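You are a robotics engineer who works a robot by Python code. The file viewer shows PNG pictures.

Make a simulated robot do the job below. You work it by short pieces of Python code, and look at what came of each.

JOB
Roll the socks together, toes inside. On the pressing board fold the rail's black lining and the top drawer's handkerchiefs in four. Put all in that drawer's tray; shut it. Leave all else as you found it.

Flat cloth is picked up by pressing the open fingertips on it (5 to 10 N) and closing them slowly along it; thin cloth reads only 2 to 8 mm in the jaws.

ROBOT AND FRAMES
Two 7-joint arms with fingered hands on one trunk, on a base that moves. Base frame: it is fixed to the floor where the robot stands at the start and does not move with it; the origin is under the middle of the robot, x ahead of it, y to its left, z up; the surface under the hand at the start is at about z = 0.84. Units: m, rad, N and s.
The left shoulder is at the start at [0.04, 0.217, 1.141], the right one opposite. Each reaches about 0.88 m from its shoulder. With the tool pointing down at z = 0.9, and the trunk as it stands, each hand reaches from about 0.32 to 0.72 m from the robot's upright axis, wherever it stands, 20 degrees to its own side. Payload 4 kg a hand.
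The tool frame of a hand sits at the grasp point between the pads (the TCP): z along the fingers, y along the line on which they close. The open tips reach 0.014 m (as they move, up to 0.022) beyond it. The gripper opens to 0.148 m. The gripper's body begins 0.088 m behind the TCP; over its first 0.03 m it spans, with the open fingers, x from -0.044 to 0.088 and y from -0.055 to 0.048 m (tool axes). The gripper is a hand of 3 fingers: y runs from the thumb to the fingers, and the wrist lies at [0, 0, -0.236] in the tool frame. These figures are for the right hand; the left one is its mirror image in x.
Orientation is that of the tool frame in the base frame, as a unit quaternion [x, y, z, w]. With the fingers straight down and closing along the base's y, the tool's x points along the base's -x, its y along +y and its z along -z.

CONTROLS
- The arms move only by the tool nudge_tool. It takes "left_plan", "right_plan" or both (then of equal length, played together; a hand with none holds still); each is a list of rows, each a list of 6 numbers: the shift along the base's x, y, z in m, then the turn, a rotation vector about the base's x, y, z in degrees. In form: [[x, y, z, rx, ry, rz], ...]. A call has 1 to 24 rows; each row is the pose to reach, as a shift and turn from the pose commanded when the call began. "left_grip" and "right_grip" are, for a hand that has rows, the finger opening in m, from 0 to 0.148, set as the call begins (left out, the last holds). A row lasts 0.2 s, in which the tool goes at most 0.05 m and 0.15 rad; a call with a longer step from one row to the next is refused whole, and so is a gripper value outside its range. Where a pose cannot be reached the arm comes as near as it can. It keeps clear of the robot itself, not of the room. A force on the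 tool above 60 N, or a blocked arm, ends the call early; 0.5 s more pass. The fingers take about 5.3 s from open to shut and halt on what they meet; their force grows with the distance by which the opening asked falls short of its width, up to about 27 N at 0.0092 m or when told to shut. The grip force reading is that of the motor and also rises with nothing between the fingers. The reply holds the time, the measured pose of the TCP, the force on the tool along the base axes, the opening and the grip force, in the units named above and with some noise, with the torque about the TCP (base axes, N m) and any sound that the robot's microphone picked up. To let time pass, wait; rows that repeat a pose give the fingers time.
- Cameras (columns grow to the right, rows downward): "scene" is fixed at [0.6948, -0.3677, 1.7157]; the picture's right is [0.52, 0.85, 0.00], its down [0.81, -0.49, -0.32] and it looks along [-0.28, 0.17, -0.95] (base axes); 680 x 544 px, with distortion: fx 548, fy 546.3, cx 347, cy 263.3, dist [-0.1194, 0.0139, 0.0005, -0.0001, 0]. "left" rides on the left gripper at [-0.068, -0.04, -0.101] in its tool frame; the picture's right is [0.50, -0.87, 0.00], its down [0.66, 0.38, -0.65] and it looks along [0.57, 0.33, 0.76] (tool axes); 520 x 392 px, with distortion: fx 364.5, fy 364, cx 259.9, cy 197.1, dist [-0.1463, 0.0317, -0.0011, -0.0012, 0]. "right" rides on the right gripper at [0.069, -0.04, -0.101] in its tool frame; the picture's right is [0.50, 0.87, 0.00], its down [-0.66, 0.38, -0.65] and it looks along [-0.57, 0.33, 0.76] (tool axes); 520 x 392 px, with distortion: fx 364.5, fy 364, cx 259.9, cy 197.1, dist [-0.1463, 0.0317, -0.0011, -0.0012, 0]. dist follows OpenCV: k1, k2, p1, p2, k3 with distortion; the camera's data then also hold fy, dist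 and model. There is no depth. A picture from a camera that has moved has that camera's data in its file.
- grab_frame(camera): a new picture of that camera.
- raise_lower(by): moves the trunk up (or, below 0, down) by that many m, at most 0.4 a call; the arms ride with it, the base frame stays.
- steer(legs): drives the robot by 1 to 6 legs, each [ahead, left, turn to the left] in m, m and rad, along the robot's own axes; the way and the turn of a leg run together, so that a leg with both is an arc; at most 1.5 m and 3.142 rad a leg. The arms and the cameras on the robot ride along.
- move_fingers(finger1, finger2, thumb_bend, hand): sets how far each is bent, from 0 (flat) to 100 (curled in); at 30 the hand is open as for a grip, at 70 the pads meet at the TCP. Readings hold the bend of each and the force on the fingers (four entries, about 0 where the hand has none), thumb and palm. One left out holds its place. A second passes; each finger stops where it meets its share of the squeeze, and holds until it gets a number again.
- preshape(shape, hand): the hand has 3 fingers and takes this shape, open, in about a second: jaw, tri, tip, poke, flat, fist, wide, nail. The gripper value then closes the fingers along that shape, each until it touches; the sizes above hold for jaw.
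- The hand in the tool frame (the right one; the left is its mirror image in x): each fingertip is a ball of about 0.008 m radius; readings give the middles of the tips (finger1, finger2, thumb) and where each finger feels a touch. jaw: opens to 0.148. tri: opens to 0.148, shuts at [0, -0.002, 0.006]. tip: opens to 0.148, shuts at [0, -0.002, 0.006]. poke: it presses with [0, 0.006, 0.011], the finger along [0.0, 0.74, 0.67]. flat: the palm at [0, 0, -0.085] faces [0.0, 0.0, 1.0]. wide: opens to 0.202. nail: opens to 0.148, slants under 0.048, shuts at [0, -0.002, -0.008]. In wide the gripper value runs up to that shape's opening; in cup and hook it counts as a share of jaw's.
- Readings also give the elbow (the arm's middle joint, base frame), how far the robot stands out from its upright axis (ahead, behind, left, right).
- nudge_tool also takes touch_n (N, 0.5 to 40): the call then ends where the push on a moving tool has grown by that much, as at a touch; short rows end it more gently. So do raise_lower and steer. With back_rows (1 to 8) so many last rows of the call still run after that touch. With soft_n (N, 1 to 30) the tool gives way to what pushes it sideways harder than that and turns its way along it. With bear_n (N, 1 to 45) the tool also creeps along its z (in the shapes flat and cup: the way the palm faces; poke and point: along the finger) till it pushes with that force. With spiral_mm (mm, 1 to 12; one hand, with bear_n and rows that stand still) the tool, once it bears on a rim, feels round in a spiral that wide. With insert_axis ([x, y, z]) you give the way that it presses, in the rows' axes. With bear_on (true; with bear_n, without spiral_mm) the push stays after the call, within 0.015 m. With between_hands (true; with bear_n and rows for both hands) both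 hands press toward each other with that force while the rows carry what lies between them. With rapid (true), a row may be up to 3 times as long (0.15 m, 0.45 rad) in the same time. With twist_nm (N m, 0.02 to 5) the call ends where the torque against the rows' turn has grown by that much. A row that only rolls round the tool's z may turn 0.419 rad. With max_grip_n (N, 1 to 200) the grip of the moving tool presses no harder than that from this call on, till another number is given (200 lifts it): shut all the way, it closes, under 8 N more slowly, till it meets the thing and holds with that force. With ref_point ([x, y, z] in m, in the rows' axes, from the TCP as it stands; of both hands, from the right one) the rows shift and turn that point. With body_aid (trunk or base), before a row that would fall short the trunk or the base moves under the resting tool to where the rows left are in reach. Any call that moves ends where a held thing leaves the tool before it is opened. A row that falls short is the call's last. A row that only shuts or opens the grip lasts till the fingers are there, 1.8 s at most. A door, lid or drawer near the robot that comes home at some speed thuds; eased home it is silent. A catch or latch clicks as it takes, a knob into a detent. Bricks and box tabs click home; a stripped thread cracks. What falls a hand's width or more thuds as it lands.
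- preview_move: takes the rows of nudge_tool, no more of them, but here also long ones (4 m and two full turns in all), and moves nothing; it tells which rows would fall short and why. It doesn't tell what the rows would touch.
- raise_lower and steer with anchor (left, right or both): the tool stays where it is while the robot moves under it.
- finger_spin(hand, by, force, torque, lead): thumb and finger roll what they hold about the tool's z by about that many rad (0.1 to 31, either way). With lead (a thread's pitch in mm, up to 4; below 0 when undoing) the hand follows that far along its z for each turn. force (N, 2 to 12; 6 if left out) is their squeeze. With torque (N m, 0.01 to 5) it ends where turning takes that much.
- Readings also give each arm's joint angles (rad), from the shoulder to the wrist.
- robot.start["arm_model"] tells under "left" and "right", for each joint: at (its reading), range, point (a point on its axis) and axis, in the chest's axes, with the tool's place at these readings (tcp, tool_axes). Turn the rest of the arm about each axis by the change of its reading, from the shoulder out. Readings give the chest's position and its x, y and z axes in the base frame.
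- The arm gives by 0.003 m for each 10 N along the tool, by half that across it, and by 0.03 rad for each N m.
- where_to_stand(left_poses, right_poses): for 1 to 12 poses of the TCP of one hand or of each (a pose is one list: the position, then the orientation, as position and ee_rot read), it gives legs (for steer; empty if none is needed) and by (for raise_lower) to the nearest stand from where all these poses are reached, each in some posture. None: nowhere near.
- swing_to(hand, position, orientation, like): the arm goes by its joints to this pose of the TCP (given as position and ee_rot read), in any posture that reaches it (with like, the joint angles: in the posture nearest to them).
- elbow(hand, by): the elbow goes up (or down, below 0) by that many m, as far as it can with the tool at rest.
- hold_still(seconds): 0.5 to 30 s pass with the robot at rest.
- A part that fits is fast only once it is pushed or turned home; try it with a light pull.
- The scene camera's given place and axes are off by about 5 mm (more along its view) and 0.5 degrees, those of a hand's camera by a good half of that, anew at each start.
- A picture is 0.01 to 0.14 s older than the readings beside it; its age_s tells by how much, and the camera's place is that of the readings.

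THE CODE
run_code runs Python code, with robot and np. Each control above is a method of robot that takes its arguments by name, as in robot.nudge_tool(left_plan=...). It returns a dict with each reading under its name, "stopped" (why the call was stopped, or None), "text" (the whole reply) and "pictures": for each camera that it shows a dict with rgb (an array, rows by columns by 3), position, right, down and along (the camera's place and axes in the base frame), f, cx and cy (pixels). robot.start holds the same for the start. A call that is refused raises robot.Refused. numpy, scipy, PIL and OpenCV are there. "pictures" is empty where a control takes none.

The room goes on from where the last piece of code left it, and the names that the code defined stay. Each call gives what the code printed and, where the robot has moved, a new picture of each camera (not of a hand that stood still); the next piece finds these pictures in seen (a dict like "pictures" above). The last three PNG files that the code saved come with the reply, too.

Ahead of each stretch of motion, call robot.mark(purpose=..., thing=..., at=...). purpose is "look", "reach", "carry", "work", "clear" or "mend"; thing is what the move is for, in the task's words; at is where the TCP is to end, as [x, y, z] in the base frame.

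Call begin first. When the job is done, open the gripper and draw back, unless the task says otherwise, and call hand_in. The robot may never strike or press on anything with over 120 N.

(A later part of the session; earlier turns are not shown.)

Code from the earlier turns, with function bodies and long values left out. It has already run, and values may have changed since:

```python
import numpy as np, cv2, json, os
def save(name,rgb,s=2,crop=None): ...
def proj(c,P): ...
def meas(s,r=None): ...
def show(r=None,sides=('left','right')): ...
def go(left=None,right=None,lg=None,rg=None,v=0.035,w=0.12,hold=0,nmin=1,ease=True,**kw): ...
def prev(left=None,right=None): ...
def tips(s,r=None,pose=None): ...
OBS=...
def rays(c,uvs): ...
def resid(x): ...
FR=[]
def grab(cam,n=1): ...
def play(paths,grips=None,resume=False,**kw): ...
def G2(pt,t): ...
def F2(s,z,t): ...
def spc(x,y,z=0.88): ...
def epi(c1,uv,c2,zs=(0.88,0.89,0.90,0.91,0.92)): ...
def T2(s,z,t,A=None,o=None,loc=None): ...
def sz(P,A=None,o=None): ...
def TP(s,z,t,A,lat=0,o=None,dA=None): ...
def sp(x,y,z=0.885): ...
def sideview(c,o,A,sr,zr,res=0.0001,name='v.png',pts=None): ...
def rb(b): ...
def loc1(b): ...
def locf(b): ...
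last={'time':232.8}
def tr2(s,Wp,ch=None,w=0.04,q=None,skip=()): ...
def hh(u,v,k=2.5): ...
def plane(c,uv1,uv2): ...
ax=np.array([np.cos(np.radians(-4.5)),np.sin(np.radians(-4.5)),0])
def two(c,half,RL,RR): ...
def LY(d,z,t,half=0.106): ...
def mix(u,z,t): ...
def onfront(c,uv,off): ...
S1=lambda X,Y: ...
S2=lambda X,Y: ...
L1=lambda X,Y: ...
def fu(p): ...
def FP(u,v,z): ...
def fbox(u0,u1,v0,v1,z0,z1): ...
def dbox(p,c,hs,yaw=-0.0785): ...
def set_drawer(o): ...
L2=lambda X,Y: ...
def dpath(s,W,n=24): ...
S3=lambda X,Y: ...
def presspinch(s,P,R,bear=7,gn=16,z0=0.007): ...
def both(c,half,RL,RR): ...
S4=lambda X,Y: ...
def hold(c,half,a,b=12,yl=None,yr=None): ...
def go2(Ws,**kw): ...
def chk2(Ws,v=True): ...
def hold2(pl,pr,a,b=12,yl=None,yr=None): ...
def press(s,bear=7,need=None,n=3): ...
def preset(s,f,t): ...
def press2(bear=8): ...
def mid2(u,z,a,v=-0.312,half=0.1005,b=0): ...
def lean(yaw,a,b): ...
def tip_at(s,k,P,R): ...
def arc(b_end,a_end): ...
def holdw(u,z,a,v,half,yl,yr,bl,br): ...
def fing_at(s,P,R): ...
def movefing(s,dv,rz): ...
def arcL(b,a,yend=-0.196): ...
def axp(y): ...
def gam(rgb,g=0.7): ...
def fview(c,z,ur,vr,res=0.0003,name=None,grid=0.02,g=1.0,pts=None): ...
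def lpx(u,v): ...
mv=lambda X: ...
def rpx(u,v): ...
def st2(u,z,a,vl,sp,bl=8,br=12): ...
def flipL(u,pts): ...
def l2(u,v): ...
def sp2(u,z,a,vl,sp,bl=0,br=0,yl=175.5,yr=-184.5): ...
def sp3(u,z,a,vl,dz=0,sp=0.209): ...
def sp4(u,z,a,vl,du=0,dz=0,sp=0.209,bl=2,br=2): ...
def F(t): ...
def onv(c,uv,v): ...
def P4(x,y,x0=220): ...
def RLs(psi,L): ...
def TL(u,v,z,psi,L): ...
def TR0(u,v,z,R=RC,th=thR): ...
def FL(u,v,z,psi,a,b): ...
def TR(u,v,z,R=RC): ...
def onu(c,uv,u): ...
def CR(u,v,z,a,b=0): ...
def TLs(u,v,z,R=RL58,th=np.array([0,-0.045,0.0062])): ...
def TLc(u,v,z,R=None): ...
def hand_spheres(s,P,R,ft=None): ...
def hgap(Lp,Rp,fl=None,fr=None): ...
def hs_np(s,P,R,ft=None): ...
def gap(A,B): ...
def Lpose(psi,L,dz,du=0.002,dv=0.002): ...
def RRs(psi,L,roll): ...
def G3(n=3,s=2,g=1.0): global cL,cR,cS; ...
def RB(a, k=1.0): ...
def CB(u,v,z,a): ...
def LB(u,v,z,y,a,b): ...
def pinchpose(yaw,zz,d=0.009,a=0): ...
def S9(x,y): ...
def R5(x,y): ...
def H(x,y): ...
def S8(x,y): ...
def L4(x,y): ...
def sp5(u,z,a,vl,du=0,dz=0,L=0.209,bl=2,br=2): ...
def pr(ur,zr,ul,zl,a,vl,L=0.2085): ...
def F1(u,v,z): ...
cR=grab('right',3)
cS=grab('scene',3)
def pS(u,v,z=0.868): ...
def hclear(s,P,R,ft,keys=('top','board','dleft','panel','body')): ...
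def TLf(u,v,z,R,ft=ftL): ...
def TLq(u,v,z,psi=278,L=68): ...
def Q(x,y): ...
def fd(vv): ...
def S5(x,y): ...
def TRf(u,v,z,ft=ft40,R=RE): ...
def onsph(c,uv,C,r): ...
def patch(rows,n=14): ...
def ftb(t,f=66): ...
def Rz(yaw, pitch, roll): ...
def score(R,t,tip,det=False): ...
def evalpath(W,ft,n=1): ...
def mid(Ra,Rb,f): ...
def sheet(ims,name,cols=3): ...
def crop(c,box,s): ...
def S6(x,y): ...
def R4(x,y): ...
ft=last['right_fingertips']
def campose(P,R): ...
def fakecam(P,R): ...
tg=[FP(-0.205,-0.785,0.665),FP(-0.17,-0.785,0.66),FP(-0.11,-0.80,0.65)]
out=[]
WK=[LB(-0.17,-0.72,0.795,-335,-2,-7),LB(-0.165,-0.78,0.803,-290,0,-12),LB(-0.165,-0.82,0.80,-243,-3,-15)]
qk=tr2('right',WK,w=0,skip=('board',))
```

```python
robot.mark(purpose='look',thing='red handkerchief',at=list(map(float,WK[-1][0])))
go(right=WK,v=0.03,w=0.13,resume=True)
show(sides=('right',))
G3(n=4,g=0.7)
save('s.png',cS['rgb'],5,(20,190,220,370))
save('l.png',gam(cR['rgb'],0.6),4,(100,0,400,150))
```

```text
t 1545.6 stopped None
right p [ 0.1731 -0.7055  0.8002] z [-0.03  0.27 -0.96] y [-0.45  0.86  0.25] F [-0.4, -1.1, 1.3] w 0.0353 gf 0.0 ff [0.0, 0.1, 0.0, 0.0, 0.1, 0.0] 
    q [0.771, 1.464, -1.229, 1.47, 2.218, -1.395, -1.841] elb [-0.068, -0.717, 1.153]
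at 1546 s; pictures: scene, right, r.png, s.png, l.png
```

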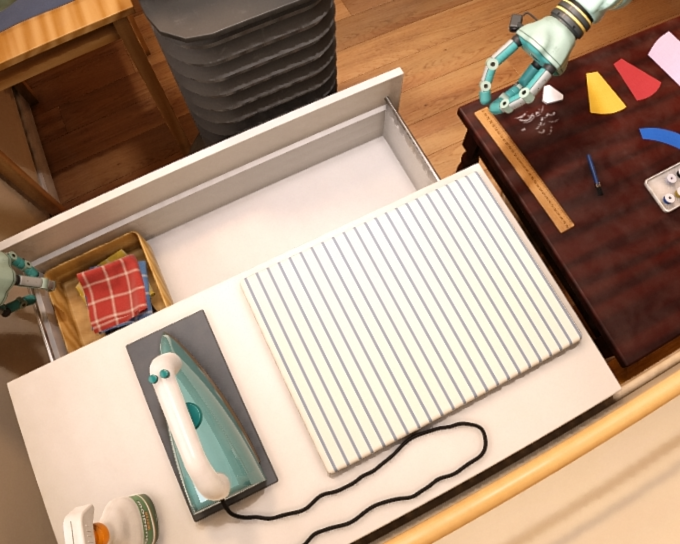

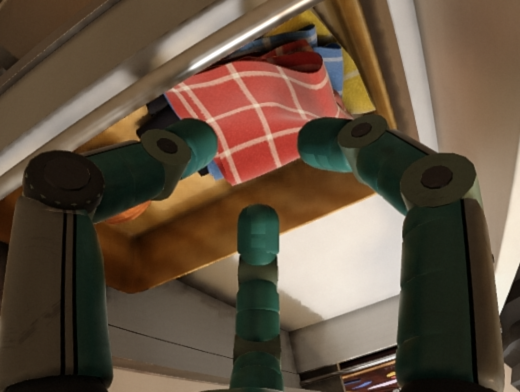

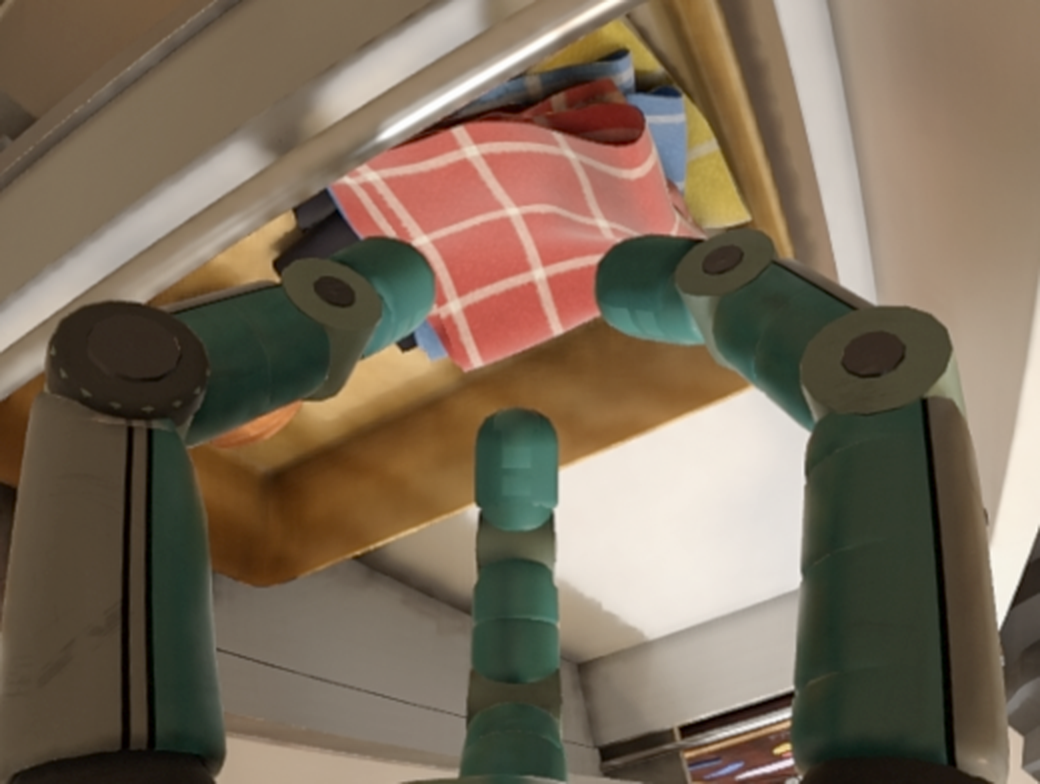

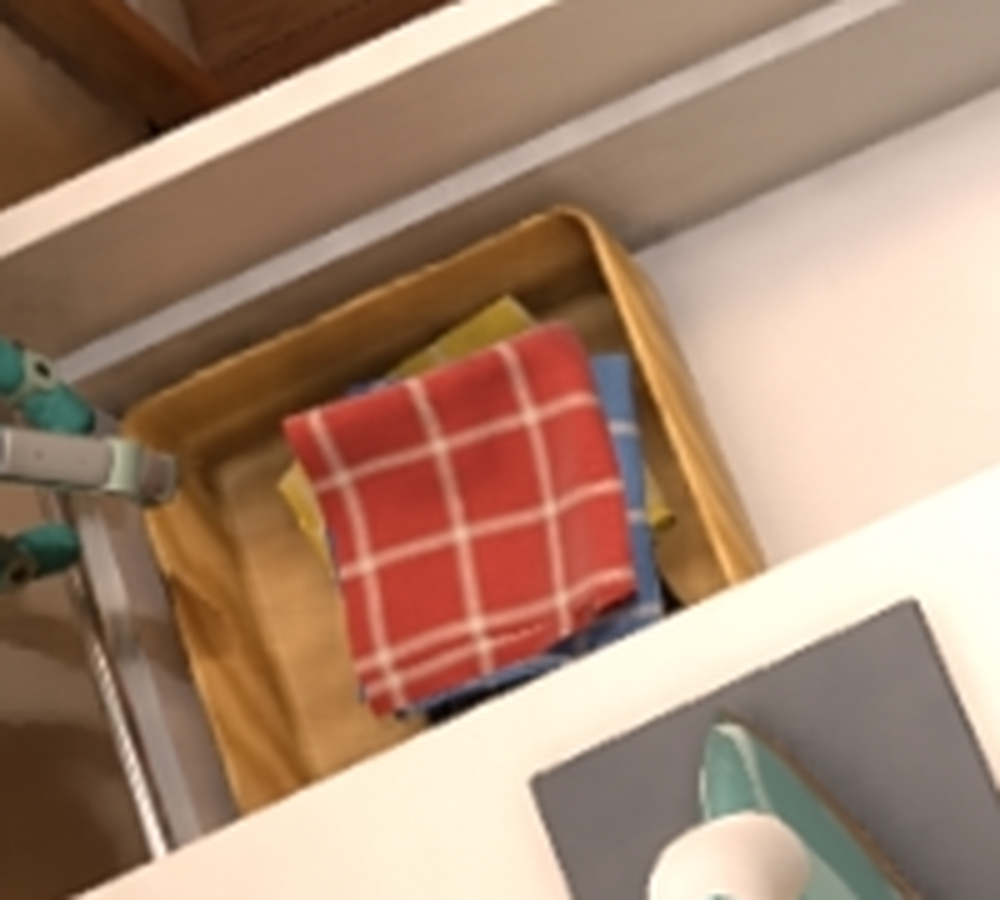

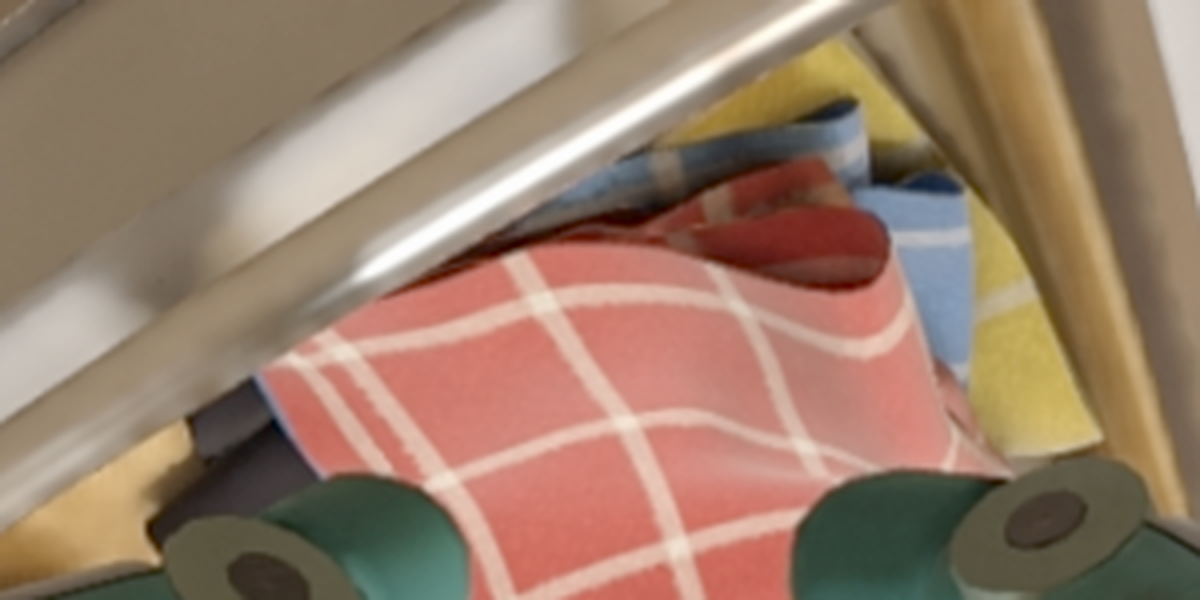

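```python
fview(cR,0.628,(-0.27,0.14),(-0.86,-0.04),0.0008,'f.png',0.05,g=0.6)
save('r.png',gam(cR['rgb'],0.55),3,(60,160,460,392))
save('s.png',cS['rgb'],2)
```

```text
at 1546 s; pictures: f.png, r.png, s.png
```

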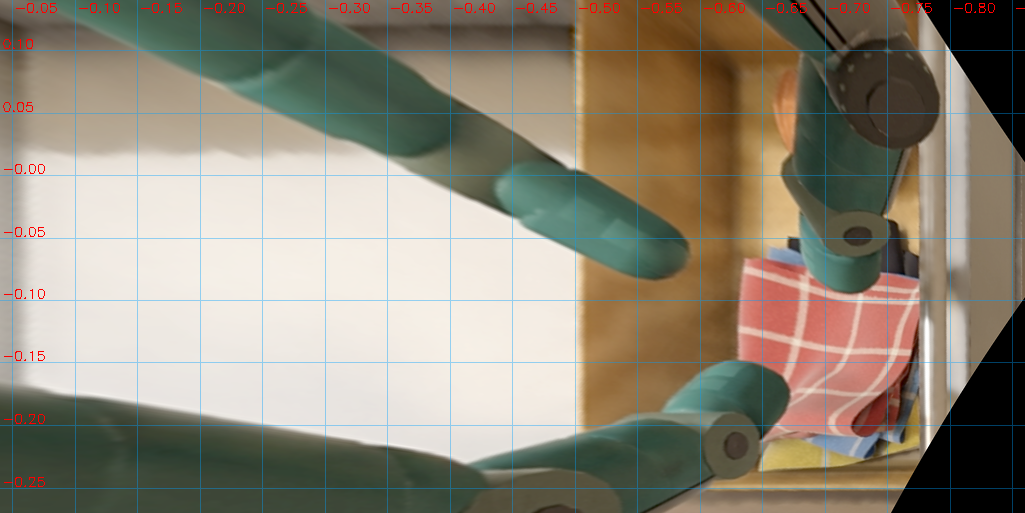

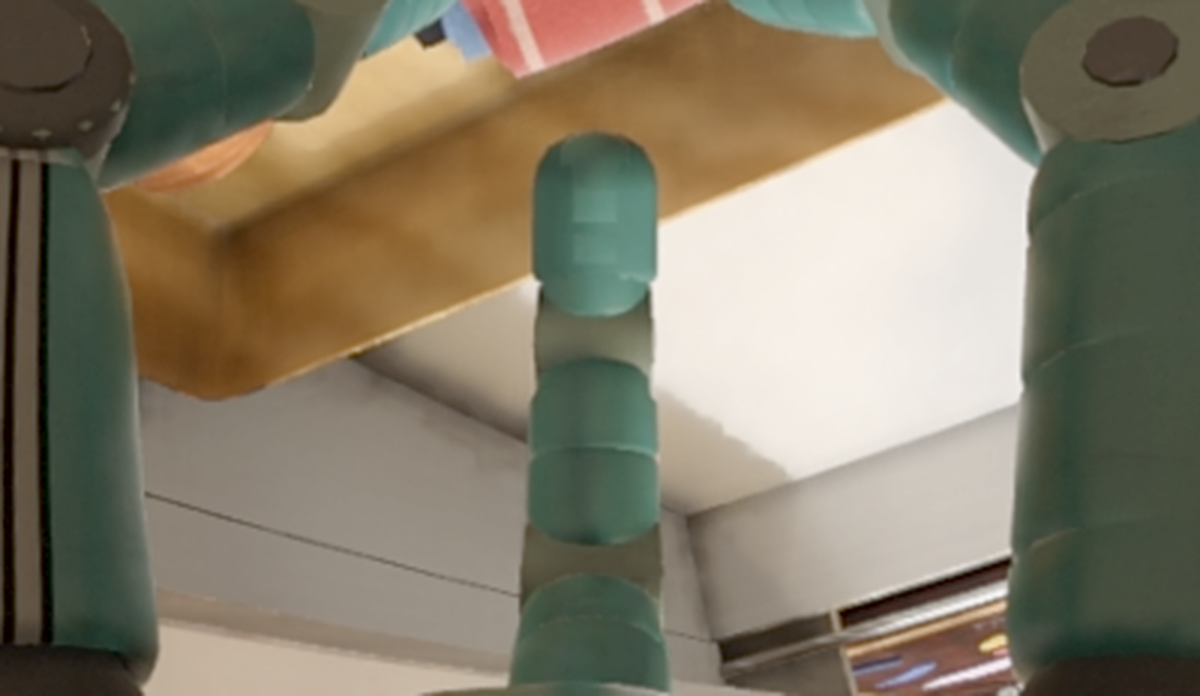

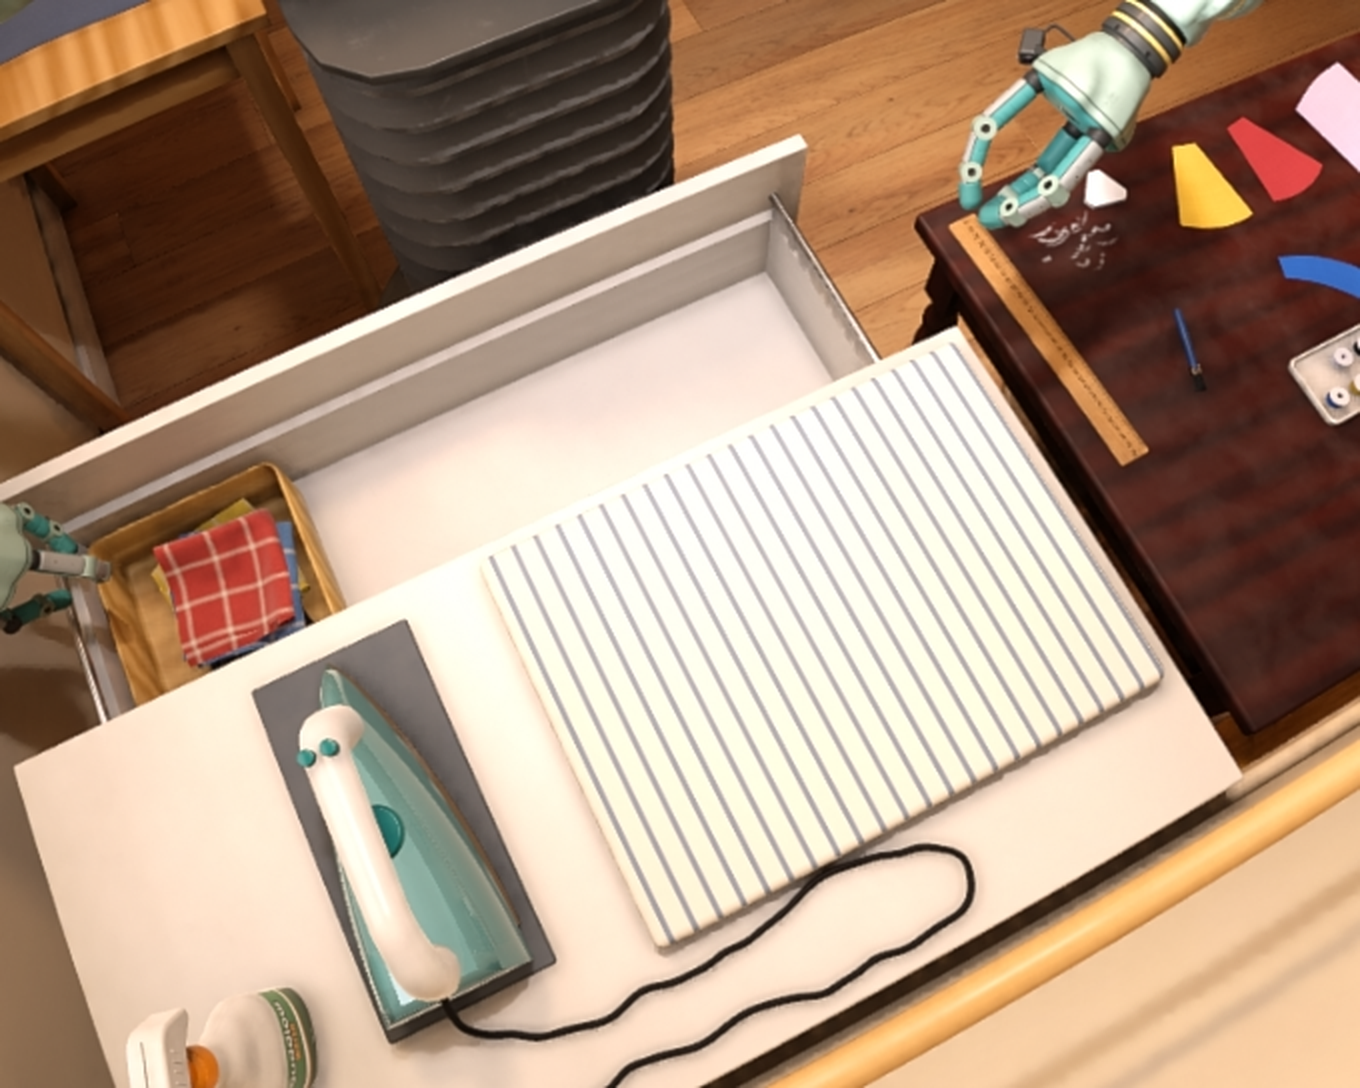

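```python
Tg=[FP(0.08,-0.57,0.628),FP(0.02,-0.57,0.628),FP(0.08,-0.51,0.628)]
good=[]
for i,(cam,t,c) in enumerate(FR):
    if cam=='scene': continue
    o=fu(np.array(c['position'])); ok=True
    for T_ in Tg:
        f=fu(T_); px=proj(c,T_)[0]
        if not (10<px[0]<510 and 10<px[1]<380): ok=False;break
        s=(-0.007-f[0])/(o[0]-f[0]) if o[0]<-0.007 else 2
        if s>1 or f[2]+s*(o[2]-f[2])>0.815: ok=False;break
        if o[1]<-0.64:
            s=(-0.632-f[1])/(o[1]-f[1])
            if f[2]+s*(o[2]-f[2])<0.71: ok=False;break
    if ok: good.append((i,cam,round(t),proj(c,Tg[0])[0].round(0).tolist()))
print(len(good),good[-12:],good[:6])
st=robot.start['pictures']['scene']['rgb']
save('a.png',st,2)
sel=[g[0] for g in good][-6:]
if sel:
    ims=[]
    for i in sel:
        c=FR[i][2]; im=gam(c['rgb'],0.55).copy()
        for T_ in Tg: p=proj(c,T_)[0]; cv2.circle(im,(int(p[0]),int(p[1])),5,(255,0,0),1)
        ims.append(im)
    sheet(ims,'b.png')
```

```text
47 [(440, 'right', 1032, [130.0, 211.0]), (481, 'left', 1111, [265.0, 300.0]), (549, 'right', 1205, [170.0, 106.0]), (769, 'right', 1467, [163.0, 100.0]), (777, 'right', 1477, [163.0, 100.0]), (780, 'right', 1480, [163.0, 100.0]), (786, 'right', 1489, [163.0, 101.0]), (790, 'right', 1494, [163.0, 101.0]), (793, 'right', 1494, [163.0, 101.0]), (796, 'right', 1495, [163.0, 101.0]), (799, 'right', 1496, [163.0, 101.0]), (802, 'right', 1498, [163.0, 101.0])] [(125, 'left', 376, [233.0, 206.0]), (131, 'left', 390, [233.0, 207.0]), (133, 'left', 390, [233.0, 207.0]), (136, 'left', 392, [233.0, 207.0]), (143, 'left', 414, [233.0, 207.0]), (146, 'left', 419, [233.0, 207.0])]
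at 1546 s; pictures: a.png, b.png
```

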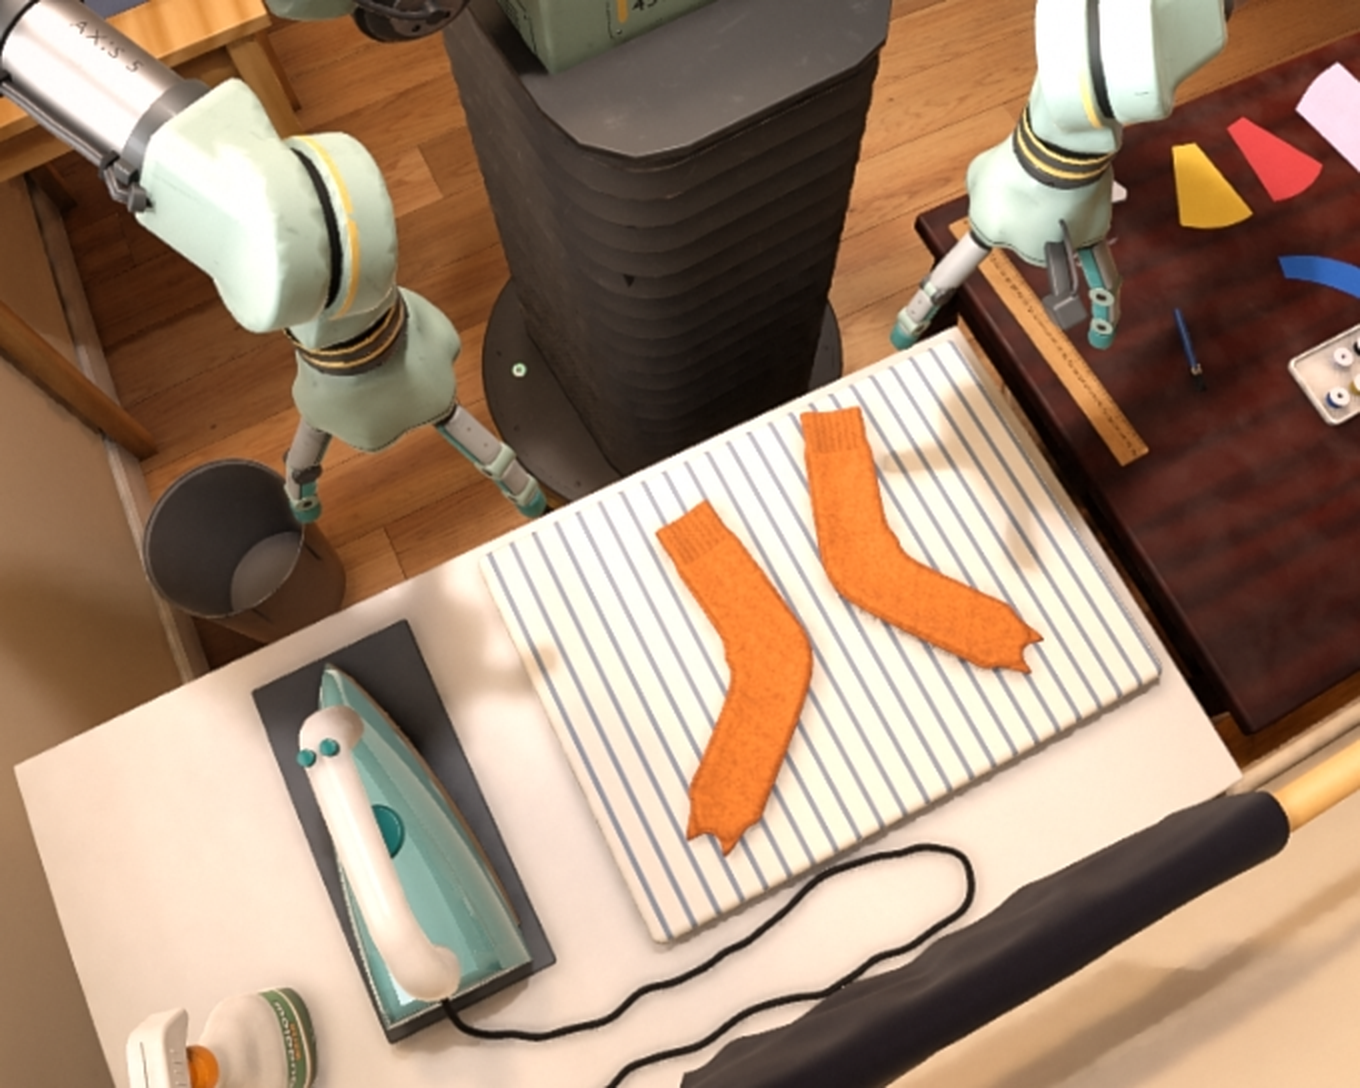

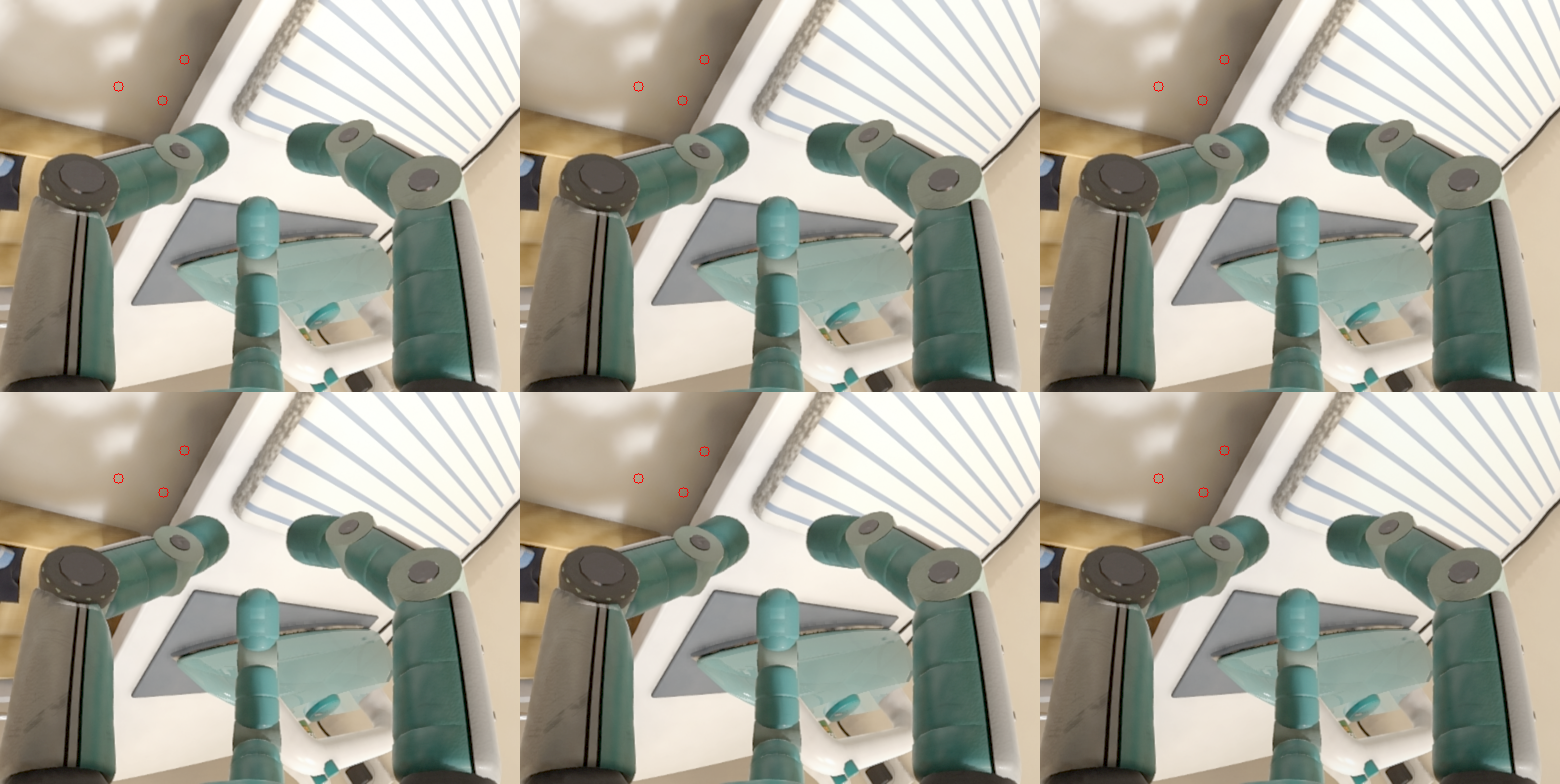

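```python
pc,hh=OBS['panel']; print(fu(np.array(pc,float)),hh)
OBS['panelS']=(np.array(pc,float)+0.283*ax,hh)
print('knob',fu(np.array([0.05,-0.555,0.705])),fu(np.array([0.333,-0.577,0.705])))
for b1,b2,a2 in [(-15,-22,40),(0,0,36),(-10,-15,36)]:
    print('---',b1,b2,a2)
    WA=[LB(-0.19,-0.81,0.855,-243,5,-13),LB(-0.265,-0.795,0.865,-243,16,b1),LB(-0.312,-0.785,0.83,-243,23,b1),LB(-0.312,-0.78,0.76,-243,28,b1)]
    WB=[LB(-0.29,-0.78,0.755,-243,29,b1),LB(-0.15,-0.78,0.74,-243,(29+a2)/2,(b1+b2)/2),LB(-0.012,-0.78,0.725,-243,a2,b2)]
    for w in WA: print(hclear('right',*w,ft,keys=('panel','dright','wall')))
    print('contact',hclear('right',*WB[0],ft,keys=('panel',)),hclear('right',*WB[2],ft,keys=('panelS','top')))
    tr2('right',WA+WB,w=0,skip=('board','panel','panelS','dfront','dright','trayR','trayF','trayL','trayB','dfloor'))
    prev(right=WA+WB)
```

```text
[-0.2715 -0.4505  0.7045] [0.00849999999999998, 0.4345, 0.10949999999999999]
knob [-0.2995 -0.6806  0.705 ] [-0.0157 -0.6803  0.705 ]
--- -15 -22 40
{'panel': (0.0424, 'f0'), 'dright': (0.0804, 'f2'), 'wall': (0.088, 'cam')}
{'panel': (0.031, 'f0'), 'dright': (0.0955, 'f2'), 'wall': (0.1012, 'cam')}
{'panel': (0.011, 'f2'), 'dright': (0.0746, 'f2'), 'wall': (0.1121, 'cam')}
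{'panel': (0.0026, 'f2'), 'dright': (0.0301, 'f2'), 'wall': (0.1179, 'cam')}
contact {'panel': (-0.0191, 'f2')} {'panelS': (-0.0129, 'f2'), 'top': (0.0261, 'body')}
[ 0.15 -0.69  0.86] err 0.000 0.0 q [ 0.78  1.68 -1.24  1.76  2.14 -1.18 -1.83] elb [-0.12 -0.72  1.21] wr [ 0.12 -0.74  1.08]
       [('wall', 0.069), ('top', 0.157), ('iron', 0.224)]
[ 0.08 -0.67  0.86] err 0.000 0.0 q [ 0.89  1.95 -1.58  2.01  2.12 -0.71 -2.18] elb [-0.21 -0.7   1.26] wr [ 0.01 -0.73  1.08]
       [('wall', 0.077), ('top', 0.239), ('iron', 0.298)]
[ 0.03 -0.66  0.83] err 0.000 0.0 q [ 1.07  2.03 -1.96  2.06  2.09 -0.43 -2.49] elb [-0.25 -0.68  1.25] wr [-0.07 -0.71  1.04]
       [('wall', 0.088), ('top', 0.285), ('bench', 0.321)]
[ 0.03 -0.65  0.76] err 0.000 0.0 q [ 1.46  1.98 -2.44  1.93  2.13 -0.27 -2.76] elb [-0.25 -0.69  1.19] wr [-0.08 -0.7   0.96]
       [('wall', 0.093), ('bench', 0.26), ('top', 0.289)]
[ 0.05 -0.65  0.76] err 0.000 0.0 q [ 1.5   1.92 -2.47  1.91  2.14 -0.23 -2.75] elb [-0.23 -0.69  1.18] wr [-0.07 -0.7   0.95]
       [('wall', 0.093), ('top', 0.268), ('bench', 0.272)]
[ 0.19 -0.67  0.74] err 0.000 0.0 q [-0.59  1.44 -0.26  1.65  2.55 -0.26 -2.98] elb [-0.13 -0.71  1.13] wr [ 0.06 -0.73  0.92]
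       [('wall', 0.082), ('top', 0.138), ('body', 0.203)]
[ 0.33 -0.68  0.72] err 0.000 0.0 q [ 0.2   1.11 -0.6   1.21  2.25 -0.65 -2.66] elb [-0.06 -0.68  1.03] wr [ 0.18 -0.75  0.89]
       [('top', 0.032), ('wall', 0.071), ('iron', 0.105)]
every row is in reach
right fingertips at the last pose, as now bent (base frame): [[0.313, -0.671, 0.705], [0.341, -0.657, 0.736], [0.344, -0.698, 0.722]]
--- 0 0 36
{'panel': (0.0424, 'f0'), 'dright': (0.0804, 'f2'), 'wall': (0.088, 'cam')}
{'panel': (0.0309, 'f0'), 'dright': (0.1, 'f2'), 'wall': (0.1258, 'cam')}
{'panel': (0.015, 'f2'), 'dright': (0.0794, 'f2'), 'wall': (0.1358, 'cam')}
{'panel': (0.0049, 'f2'), 'dright': (0.036, 'f2'), 'wall': (0.1408, 'cam')}
contact {'panel': (-0.0168, 'f2')} {'panelS': (-0.0096, 'f2'), 'top': (0.0199, 'body')}
[ 0.15 -0.69  0.86] err 0.000 0.0 q [ 0.78  1.68 -1.24  1.76  2.14 -1.18 -1.83] elb [-0.12 -0.72  1.21] wr [ 0.12 -0.74  1.08]
       [('wall', 0.069), ('top', 0.157), ('iron', 0.224)]
[ 0.08 -0.67  0.86] err 0.000 0.0 q [ 0.88  1.96 -1.56  2.23  1.41 -0.77 -1.47] elb [-0.21 -0.69  1.27] wr [ 0.01 -0.67  1.09]
       [('wall', 0.097), ('top', 0.243), ('iron', 0.294)]
[ 0.03 -0.66  0.83] err 0.000 0.0 q [ 1.13  2.05 -2.01  2.28  0.95 -0.54 -1.38] elb [-0.26 -0.68  1.25] wr [-0.06 -0.65  1.05]
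       [('wall', 0.11), ('top', 0.288), ('bench', 0.325)]
[ 0.03 -0.65  0.76] err 0.000 0.0 q [ 1.58  2.05 -2.52  2.14  0.64 -0.46 -1.31] elb [-0.27 -0.67  1.17] wr [-0.08 -0.64  0.97]
       [('wall', 0.115), ('bench', 0.263), ('top', 0.29)]
[ 0.05 -0.65  0.76] err 0.000 0.0 q [ 1.59  1.97 -2.55  2.12  0.49 -0.44 -1.12] elb [-0.25 -0.69  1.17] wr [-0.06 -0.65  0.96]
       [('wall', 0.103), ('top', 0.27), ('bench', 0.275)]
[ 0.19 -0.67  0.74] err 0.000 0.0 q [ 1.51  1.5  -2.51  1.91  0.12 -0.44 -0.39] elb [-0.08 -0.72  1.17] wr [ 0.06 -0.66  0.94]
       [('wall', 0.083), ('top', 0.136), ('iron', 0.199)]
[ 0.33 -0.68  0.72] err 0.000 0.0 q [ 1.39  1.18 -2.36  1.54  0.11 -0.29 -0.23] elb [ 0.03 -0.69  1.14] wr [ 0.19 -0.67  0.92]
       [('top', 0.026), ('iron', 0.098), ('body', 0.112)]
every row is in reach
right fingertips at the last pose, as now bent (base frame): [[0.312, -0.676, 0.705], [0.344, -0.656, 0.727], [0.341, -0.7, 0.728]]
--- -10 -15 36
{'panel': (0.0424, 'f0'), 'dright': (0.0804, 'f2'), 'wall': (0.088, 'cam')}
{'panel': (0.0309, 'f0'), 'dright': (0.0969, 'f2'), 'wall': (0.1087, 'cam')}
{'panel': (0.0122, 'f2'), 'dright': (0.0765, 'f2'), 'wall': (0.1194, 'cam')}
{'panel': (0.0034, 'f2'), 'dright': (0.0318, 'f2'), 'wall': (0.1249, 'cam')}
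contact {'panel': (-0.0184, 'f2')} {'panelS': (-0.0124, 'f2'), 'top': (0.0196, 'body')}
[ 0.15 -0.69  0.86] err 0.000 0.0 q [ 0.78  1.68 -1.24  1.76  2.14 -1.18 -1.83] elb [-0.12 -0.72  1.21] wr [ 0.12 -0.74  1.08]
       [('wall', 0.069), ('top', 0.157), ('iron', 0.224)]
[ 0.08 -0.67  0.86] err 0.000 0.0 q [ 0.84  1.96 -1.54  2.09  1.88 -0.67 -1.96] elb [-0.2  -0.69  1.27] wr [ 0.01 -0.71  1.09]
       [('wall', 0.096), ('top', 0.24), ('iron', 0.297)]
[ 0.03 -0.66  0.83] err 0.000 0.0 q [ 0.92  2.02 -1.88  2.14  1.68 -0.29 -2.14] elb [-0.23 -0.68  1.27] wr [-0.07 -0.69  1.04]
       [('wall', 0.105), ('top', 0.286), ('bench', 0.323)]
[ 0.03 -0.65  0.76] err 0.000 0.0 q [ 0.82  1.81 -2.08  2.01  1.77  0.17 -2.51] elb [-0.18 -0.71  1.23] wr [-0.08 -0.68  0.96]
       [('wall', 0.086), ('bench', 0.261), ('top', 0.289)]
[ 0.05 -0.65  0.76] err 0.000 0.0 q [ 0.79  1.77 -2.03  1.98  1.86  0.18 -2.57] elb [-0.16 -0.71  1.22] wr [-0.06 -0.69  0.96]
       [('wall', 0.083), ('top', 0.269), ('bench', 0.274)]
[ 0.19 -0.67  0.74] err 0.000 0.1 q [ 0.78  1.54 -1.75  1.74  1.81 -0.03 -2.27] elb [-0.1  -0.72  1.16] wr [ 0.06 -0.7   0.93]
       [('wall', 0.082), ('top', 0.136), ('iron', 0.201)]
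[ 0.33 -0.68  0.72] err 0.000 0.0 q [ 0.71  1.25 -1.41  1.33  2.26 -0.33 -2.57] elb [-0.02 -0.7   1.09] wr [ 0.19 -0.72  0.91]
       [('top', 0.026), ('wall', 0.095), ('iron', 0.101)]
every row is in reach
right fingertips at the last pose, as now bent (base frame): [[0.312, -0.673, 0.706], [0.342, -0.656, 0.733], [0.343, -0.699, 0.723]]
at 1546 s; pictures: scene
```

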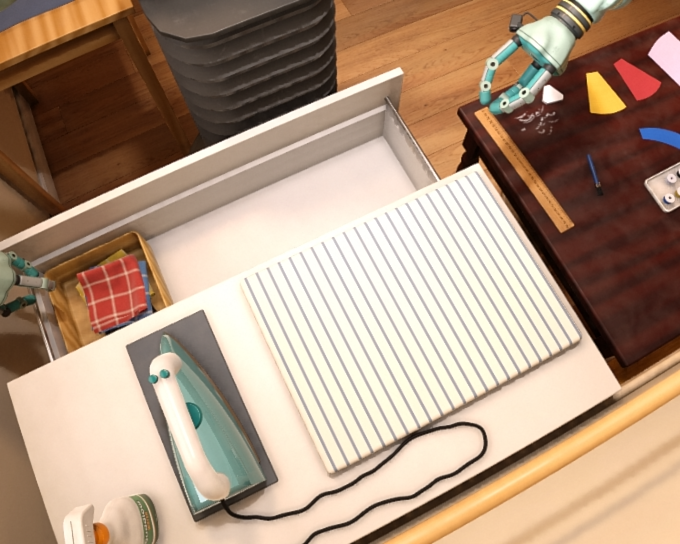

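```python
WA=[LB(-0.19,-0.812,0.852,-243,5,-11),LB(-0.265,-0.80,0.865,-243,16,-3),LB(-0.322,-0.792,0.835,-243,23,0),LB(-0.324,-0.79,0.77,-243,27,1)]
WB=[LB(-0.305,-0.79,0.762,-243,28,1),LB(-0.17,-0.79,0.75,-243,35,2),LB(-0.04,-0.79,0.74,-243,42,2)]
WC=[LB(-0.012,-0.79,0.74,-243,42,2)]
for w in WA: print(hclear('right',*w,ft,keys=('panel','dright','wall')))
print('contact',hclear('right',*WB[0],ft,keys=('panel',)),hclear('right',*WB[2],ft,keys=('panelS','top')),hclear('right',*WC[0],ft,keys=('panelS','top')))
tr2('right',WA+WB+WC,w=0,skip=('board','panel','panelS','dfront','dright','trayR','trayF','trayL','trayB','dfloor'))
r=prev(right=WA+WB+WC); assert 'every row' in r['text']
robot.mark(purpose='reach',thing='top drawer',at=list(map(float,WA[-1][0])))
go(right=WA,v=0.025,w=0.08,resume=True)
show(sides=('right',))
print([fu(p).round(4) for p in tips('right')])
G3(n=2,g=0.7)
```

```text
{'panel': (0.04, 'f0'), 'dright': (0.0777, 'f2'), 'wall': (0.0892, 'cam')}
{'panel': (0.0309, 'f0'), 'dright': (0.0979, 'f2'), 'wall': (0.1154, 'cam')}
{'panel': (0.0259, 'f2'), 'dright': (0.0852, 'f2'), 'wall': (0.1288, 'cam')}
{'panel': (0.0167, 'f2'), 'dright': (0.0454, 'f2'), 'wall': (0.1325, 'cam')}
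contact {'panel': (-0.002, 'f2')} {'panelS': (0.0209, 'f2'), 'top': (0.0389, 'f2')} {'panelS': (-0.0071, 'f2'), 'top': (0.0193, 'f2')}
[ 0.15 -0.69  0.85] err 0.000 0.0 q [ 0.77  1.68 -1.24  1.78  2.09 -1.17 -1.79] elb [-0.12 -0.72  1.21] wr [ 0.12 -0.74  1.08]
       [('wall', 0.075), ('top', 0.157), ('iron', 0.224)]
[ 0.08 -0.68  0.86] err 0.000 0.0 q [ 0.85  1.97 -1.54  2.17  1.56 -0.7  -1.65] elb [-0.21 -0.69  1.27] wr [ 0.01 -0.68  1.09]
       [('wall', 0.098), ('top', 0.242), ('iron', 0.296)]
[ 0.02 -0.66  0.84] err 0.000 0.0 q [ 1.14  2.1  -2.01  2.27  1.04 -0.52 -1.5 ] elb [-0.27 -0.67  1.25] wr [-0.07 -0.66  1.05]
       [('wall', 0.117), ('top', 0.298), ('bench', 0.321)]
[ 0.02 -0.66  0.77] err 0.000 0.0 q [ 1.54  2.1  -2.44  2.15  0.75 -0.48 -1.43] elb [-0.29 -0.66  1.18] wr [-0.09 -0.65  0.98]
       [('wall', 0.121), ('bench', 0.262), ('top', 0.301)]
[ 0.04 -0.66  0.76] err 0.000 0.0 q [ 1.62  2.07 -2.5   2.13  0.73 -0.5  -1.4 ] elb [-0.28 -0.67  1.16] wr [-0.07 -0.65  0.97]
       [('wall', 0.117), ('bench', 0.27), ('top', 0.283)]
[ 0.17 -0.67  0.75] err 0.000 0.0 q [ 1.54  1.59 -2.55  1.96  0.01 -0.47 -0.35] elb [-0.11 -0.72  1.17] wr [ 0.04 -0.66  0.94]
       [('wall', 0.081), ('top', 0.156), ('iron', 0.219)]
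[ 0.3  -0.68  0.74] err 0.000 0.0 q [ 1.34  1.29 -2.33  1.67 -0.23 -0.44  0.06] elb [-0.01 -0.71  1.15] wr [ 0.14 -0.66  0.92]
       [('top', 0.043), ('wall', 0.101), ('iron', 0.115)]
[ 0.33 -0.69  0.74] err 0.000 0.0 q [ 1.37  1.22 -2.34  1.59 -0.19 -0.4   0.06] elb [ 0.02 -0.7   1.14] wr [ 0.17 -0.67  0.92]
       [('top', 0.028), ('iron', 0.097), ('wall', 0.11)]
every row is in reach
right fingertips at the last pose, as now bent (base frame): [[0.313, -0.687, 0.719], [0.343, -0.666, 0.743], [0.34, -0.71, 0.745]]
t 1548.7 stopped None
right p [ 0.0166 -0.6631  0.7704] z [ 0.45 -0.05 -0.89] y [-0.39  0.88 -0.25] F [0.9, -1.5, 1.9] w 0.0353 gf 0.1 ff [0.0, 0.0, 0.1, 0.1, 0.0, 0.1] 
    q [1.47, 2.073, -2.416, 2.159, 0.668, -0.447, -1.342] elb [-0.279, -0.67, 1.187]
[array([-0.3447, -0.7919,  0.7533]), array([-0.3113, -0.7686,  0.7706]), array([-0.3095, -0.812 ,  0.7711])]
at 1549 s; pictures: scene, right, s.png, l.png, r.png
```

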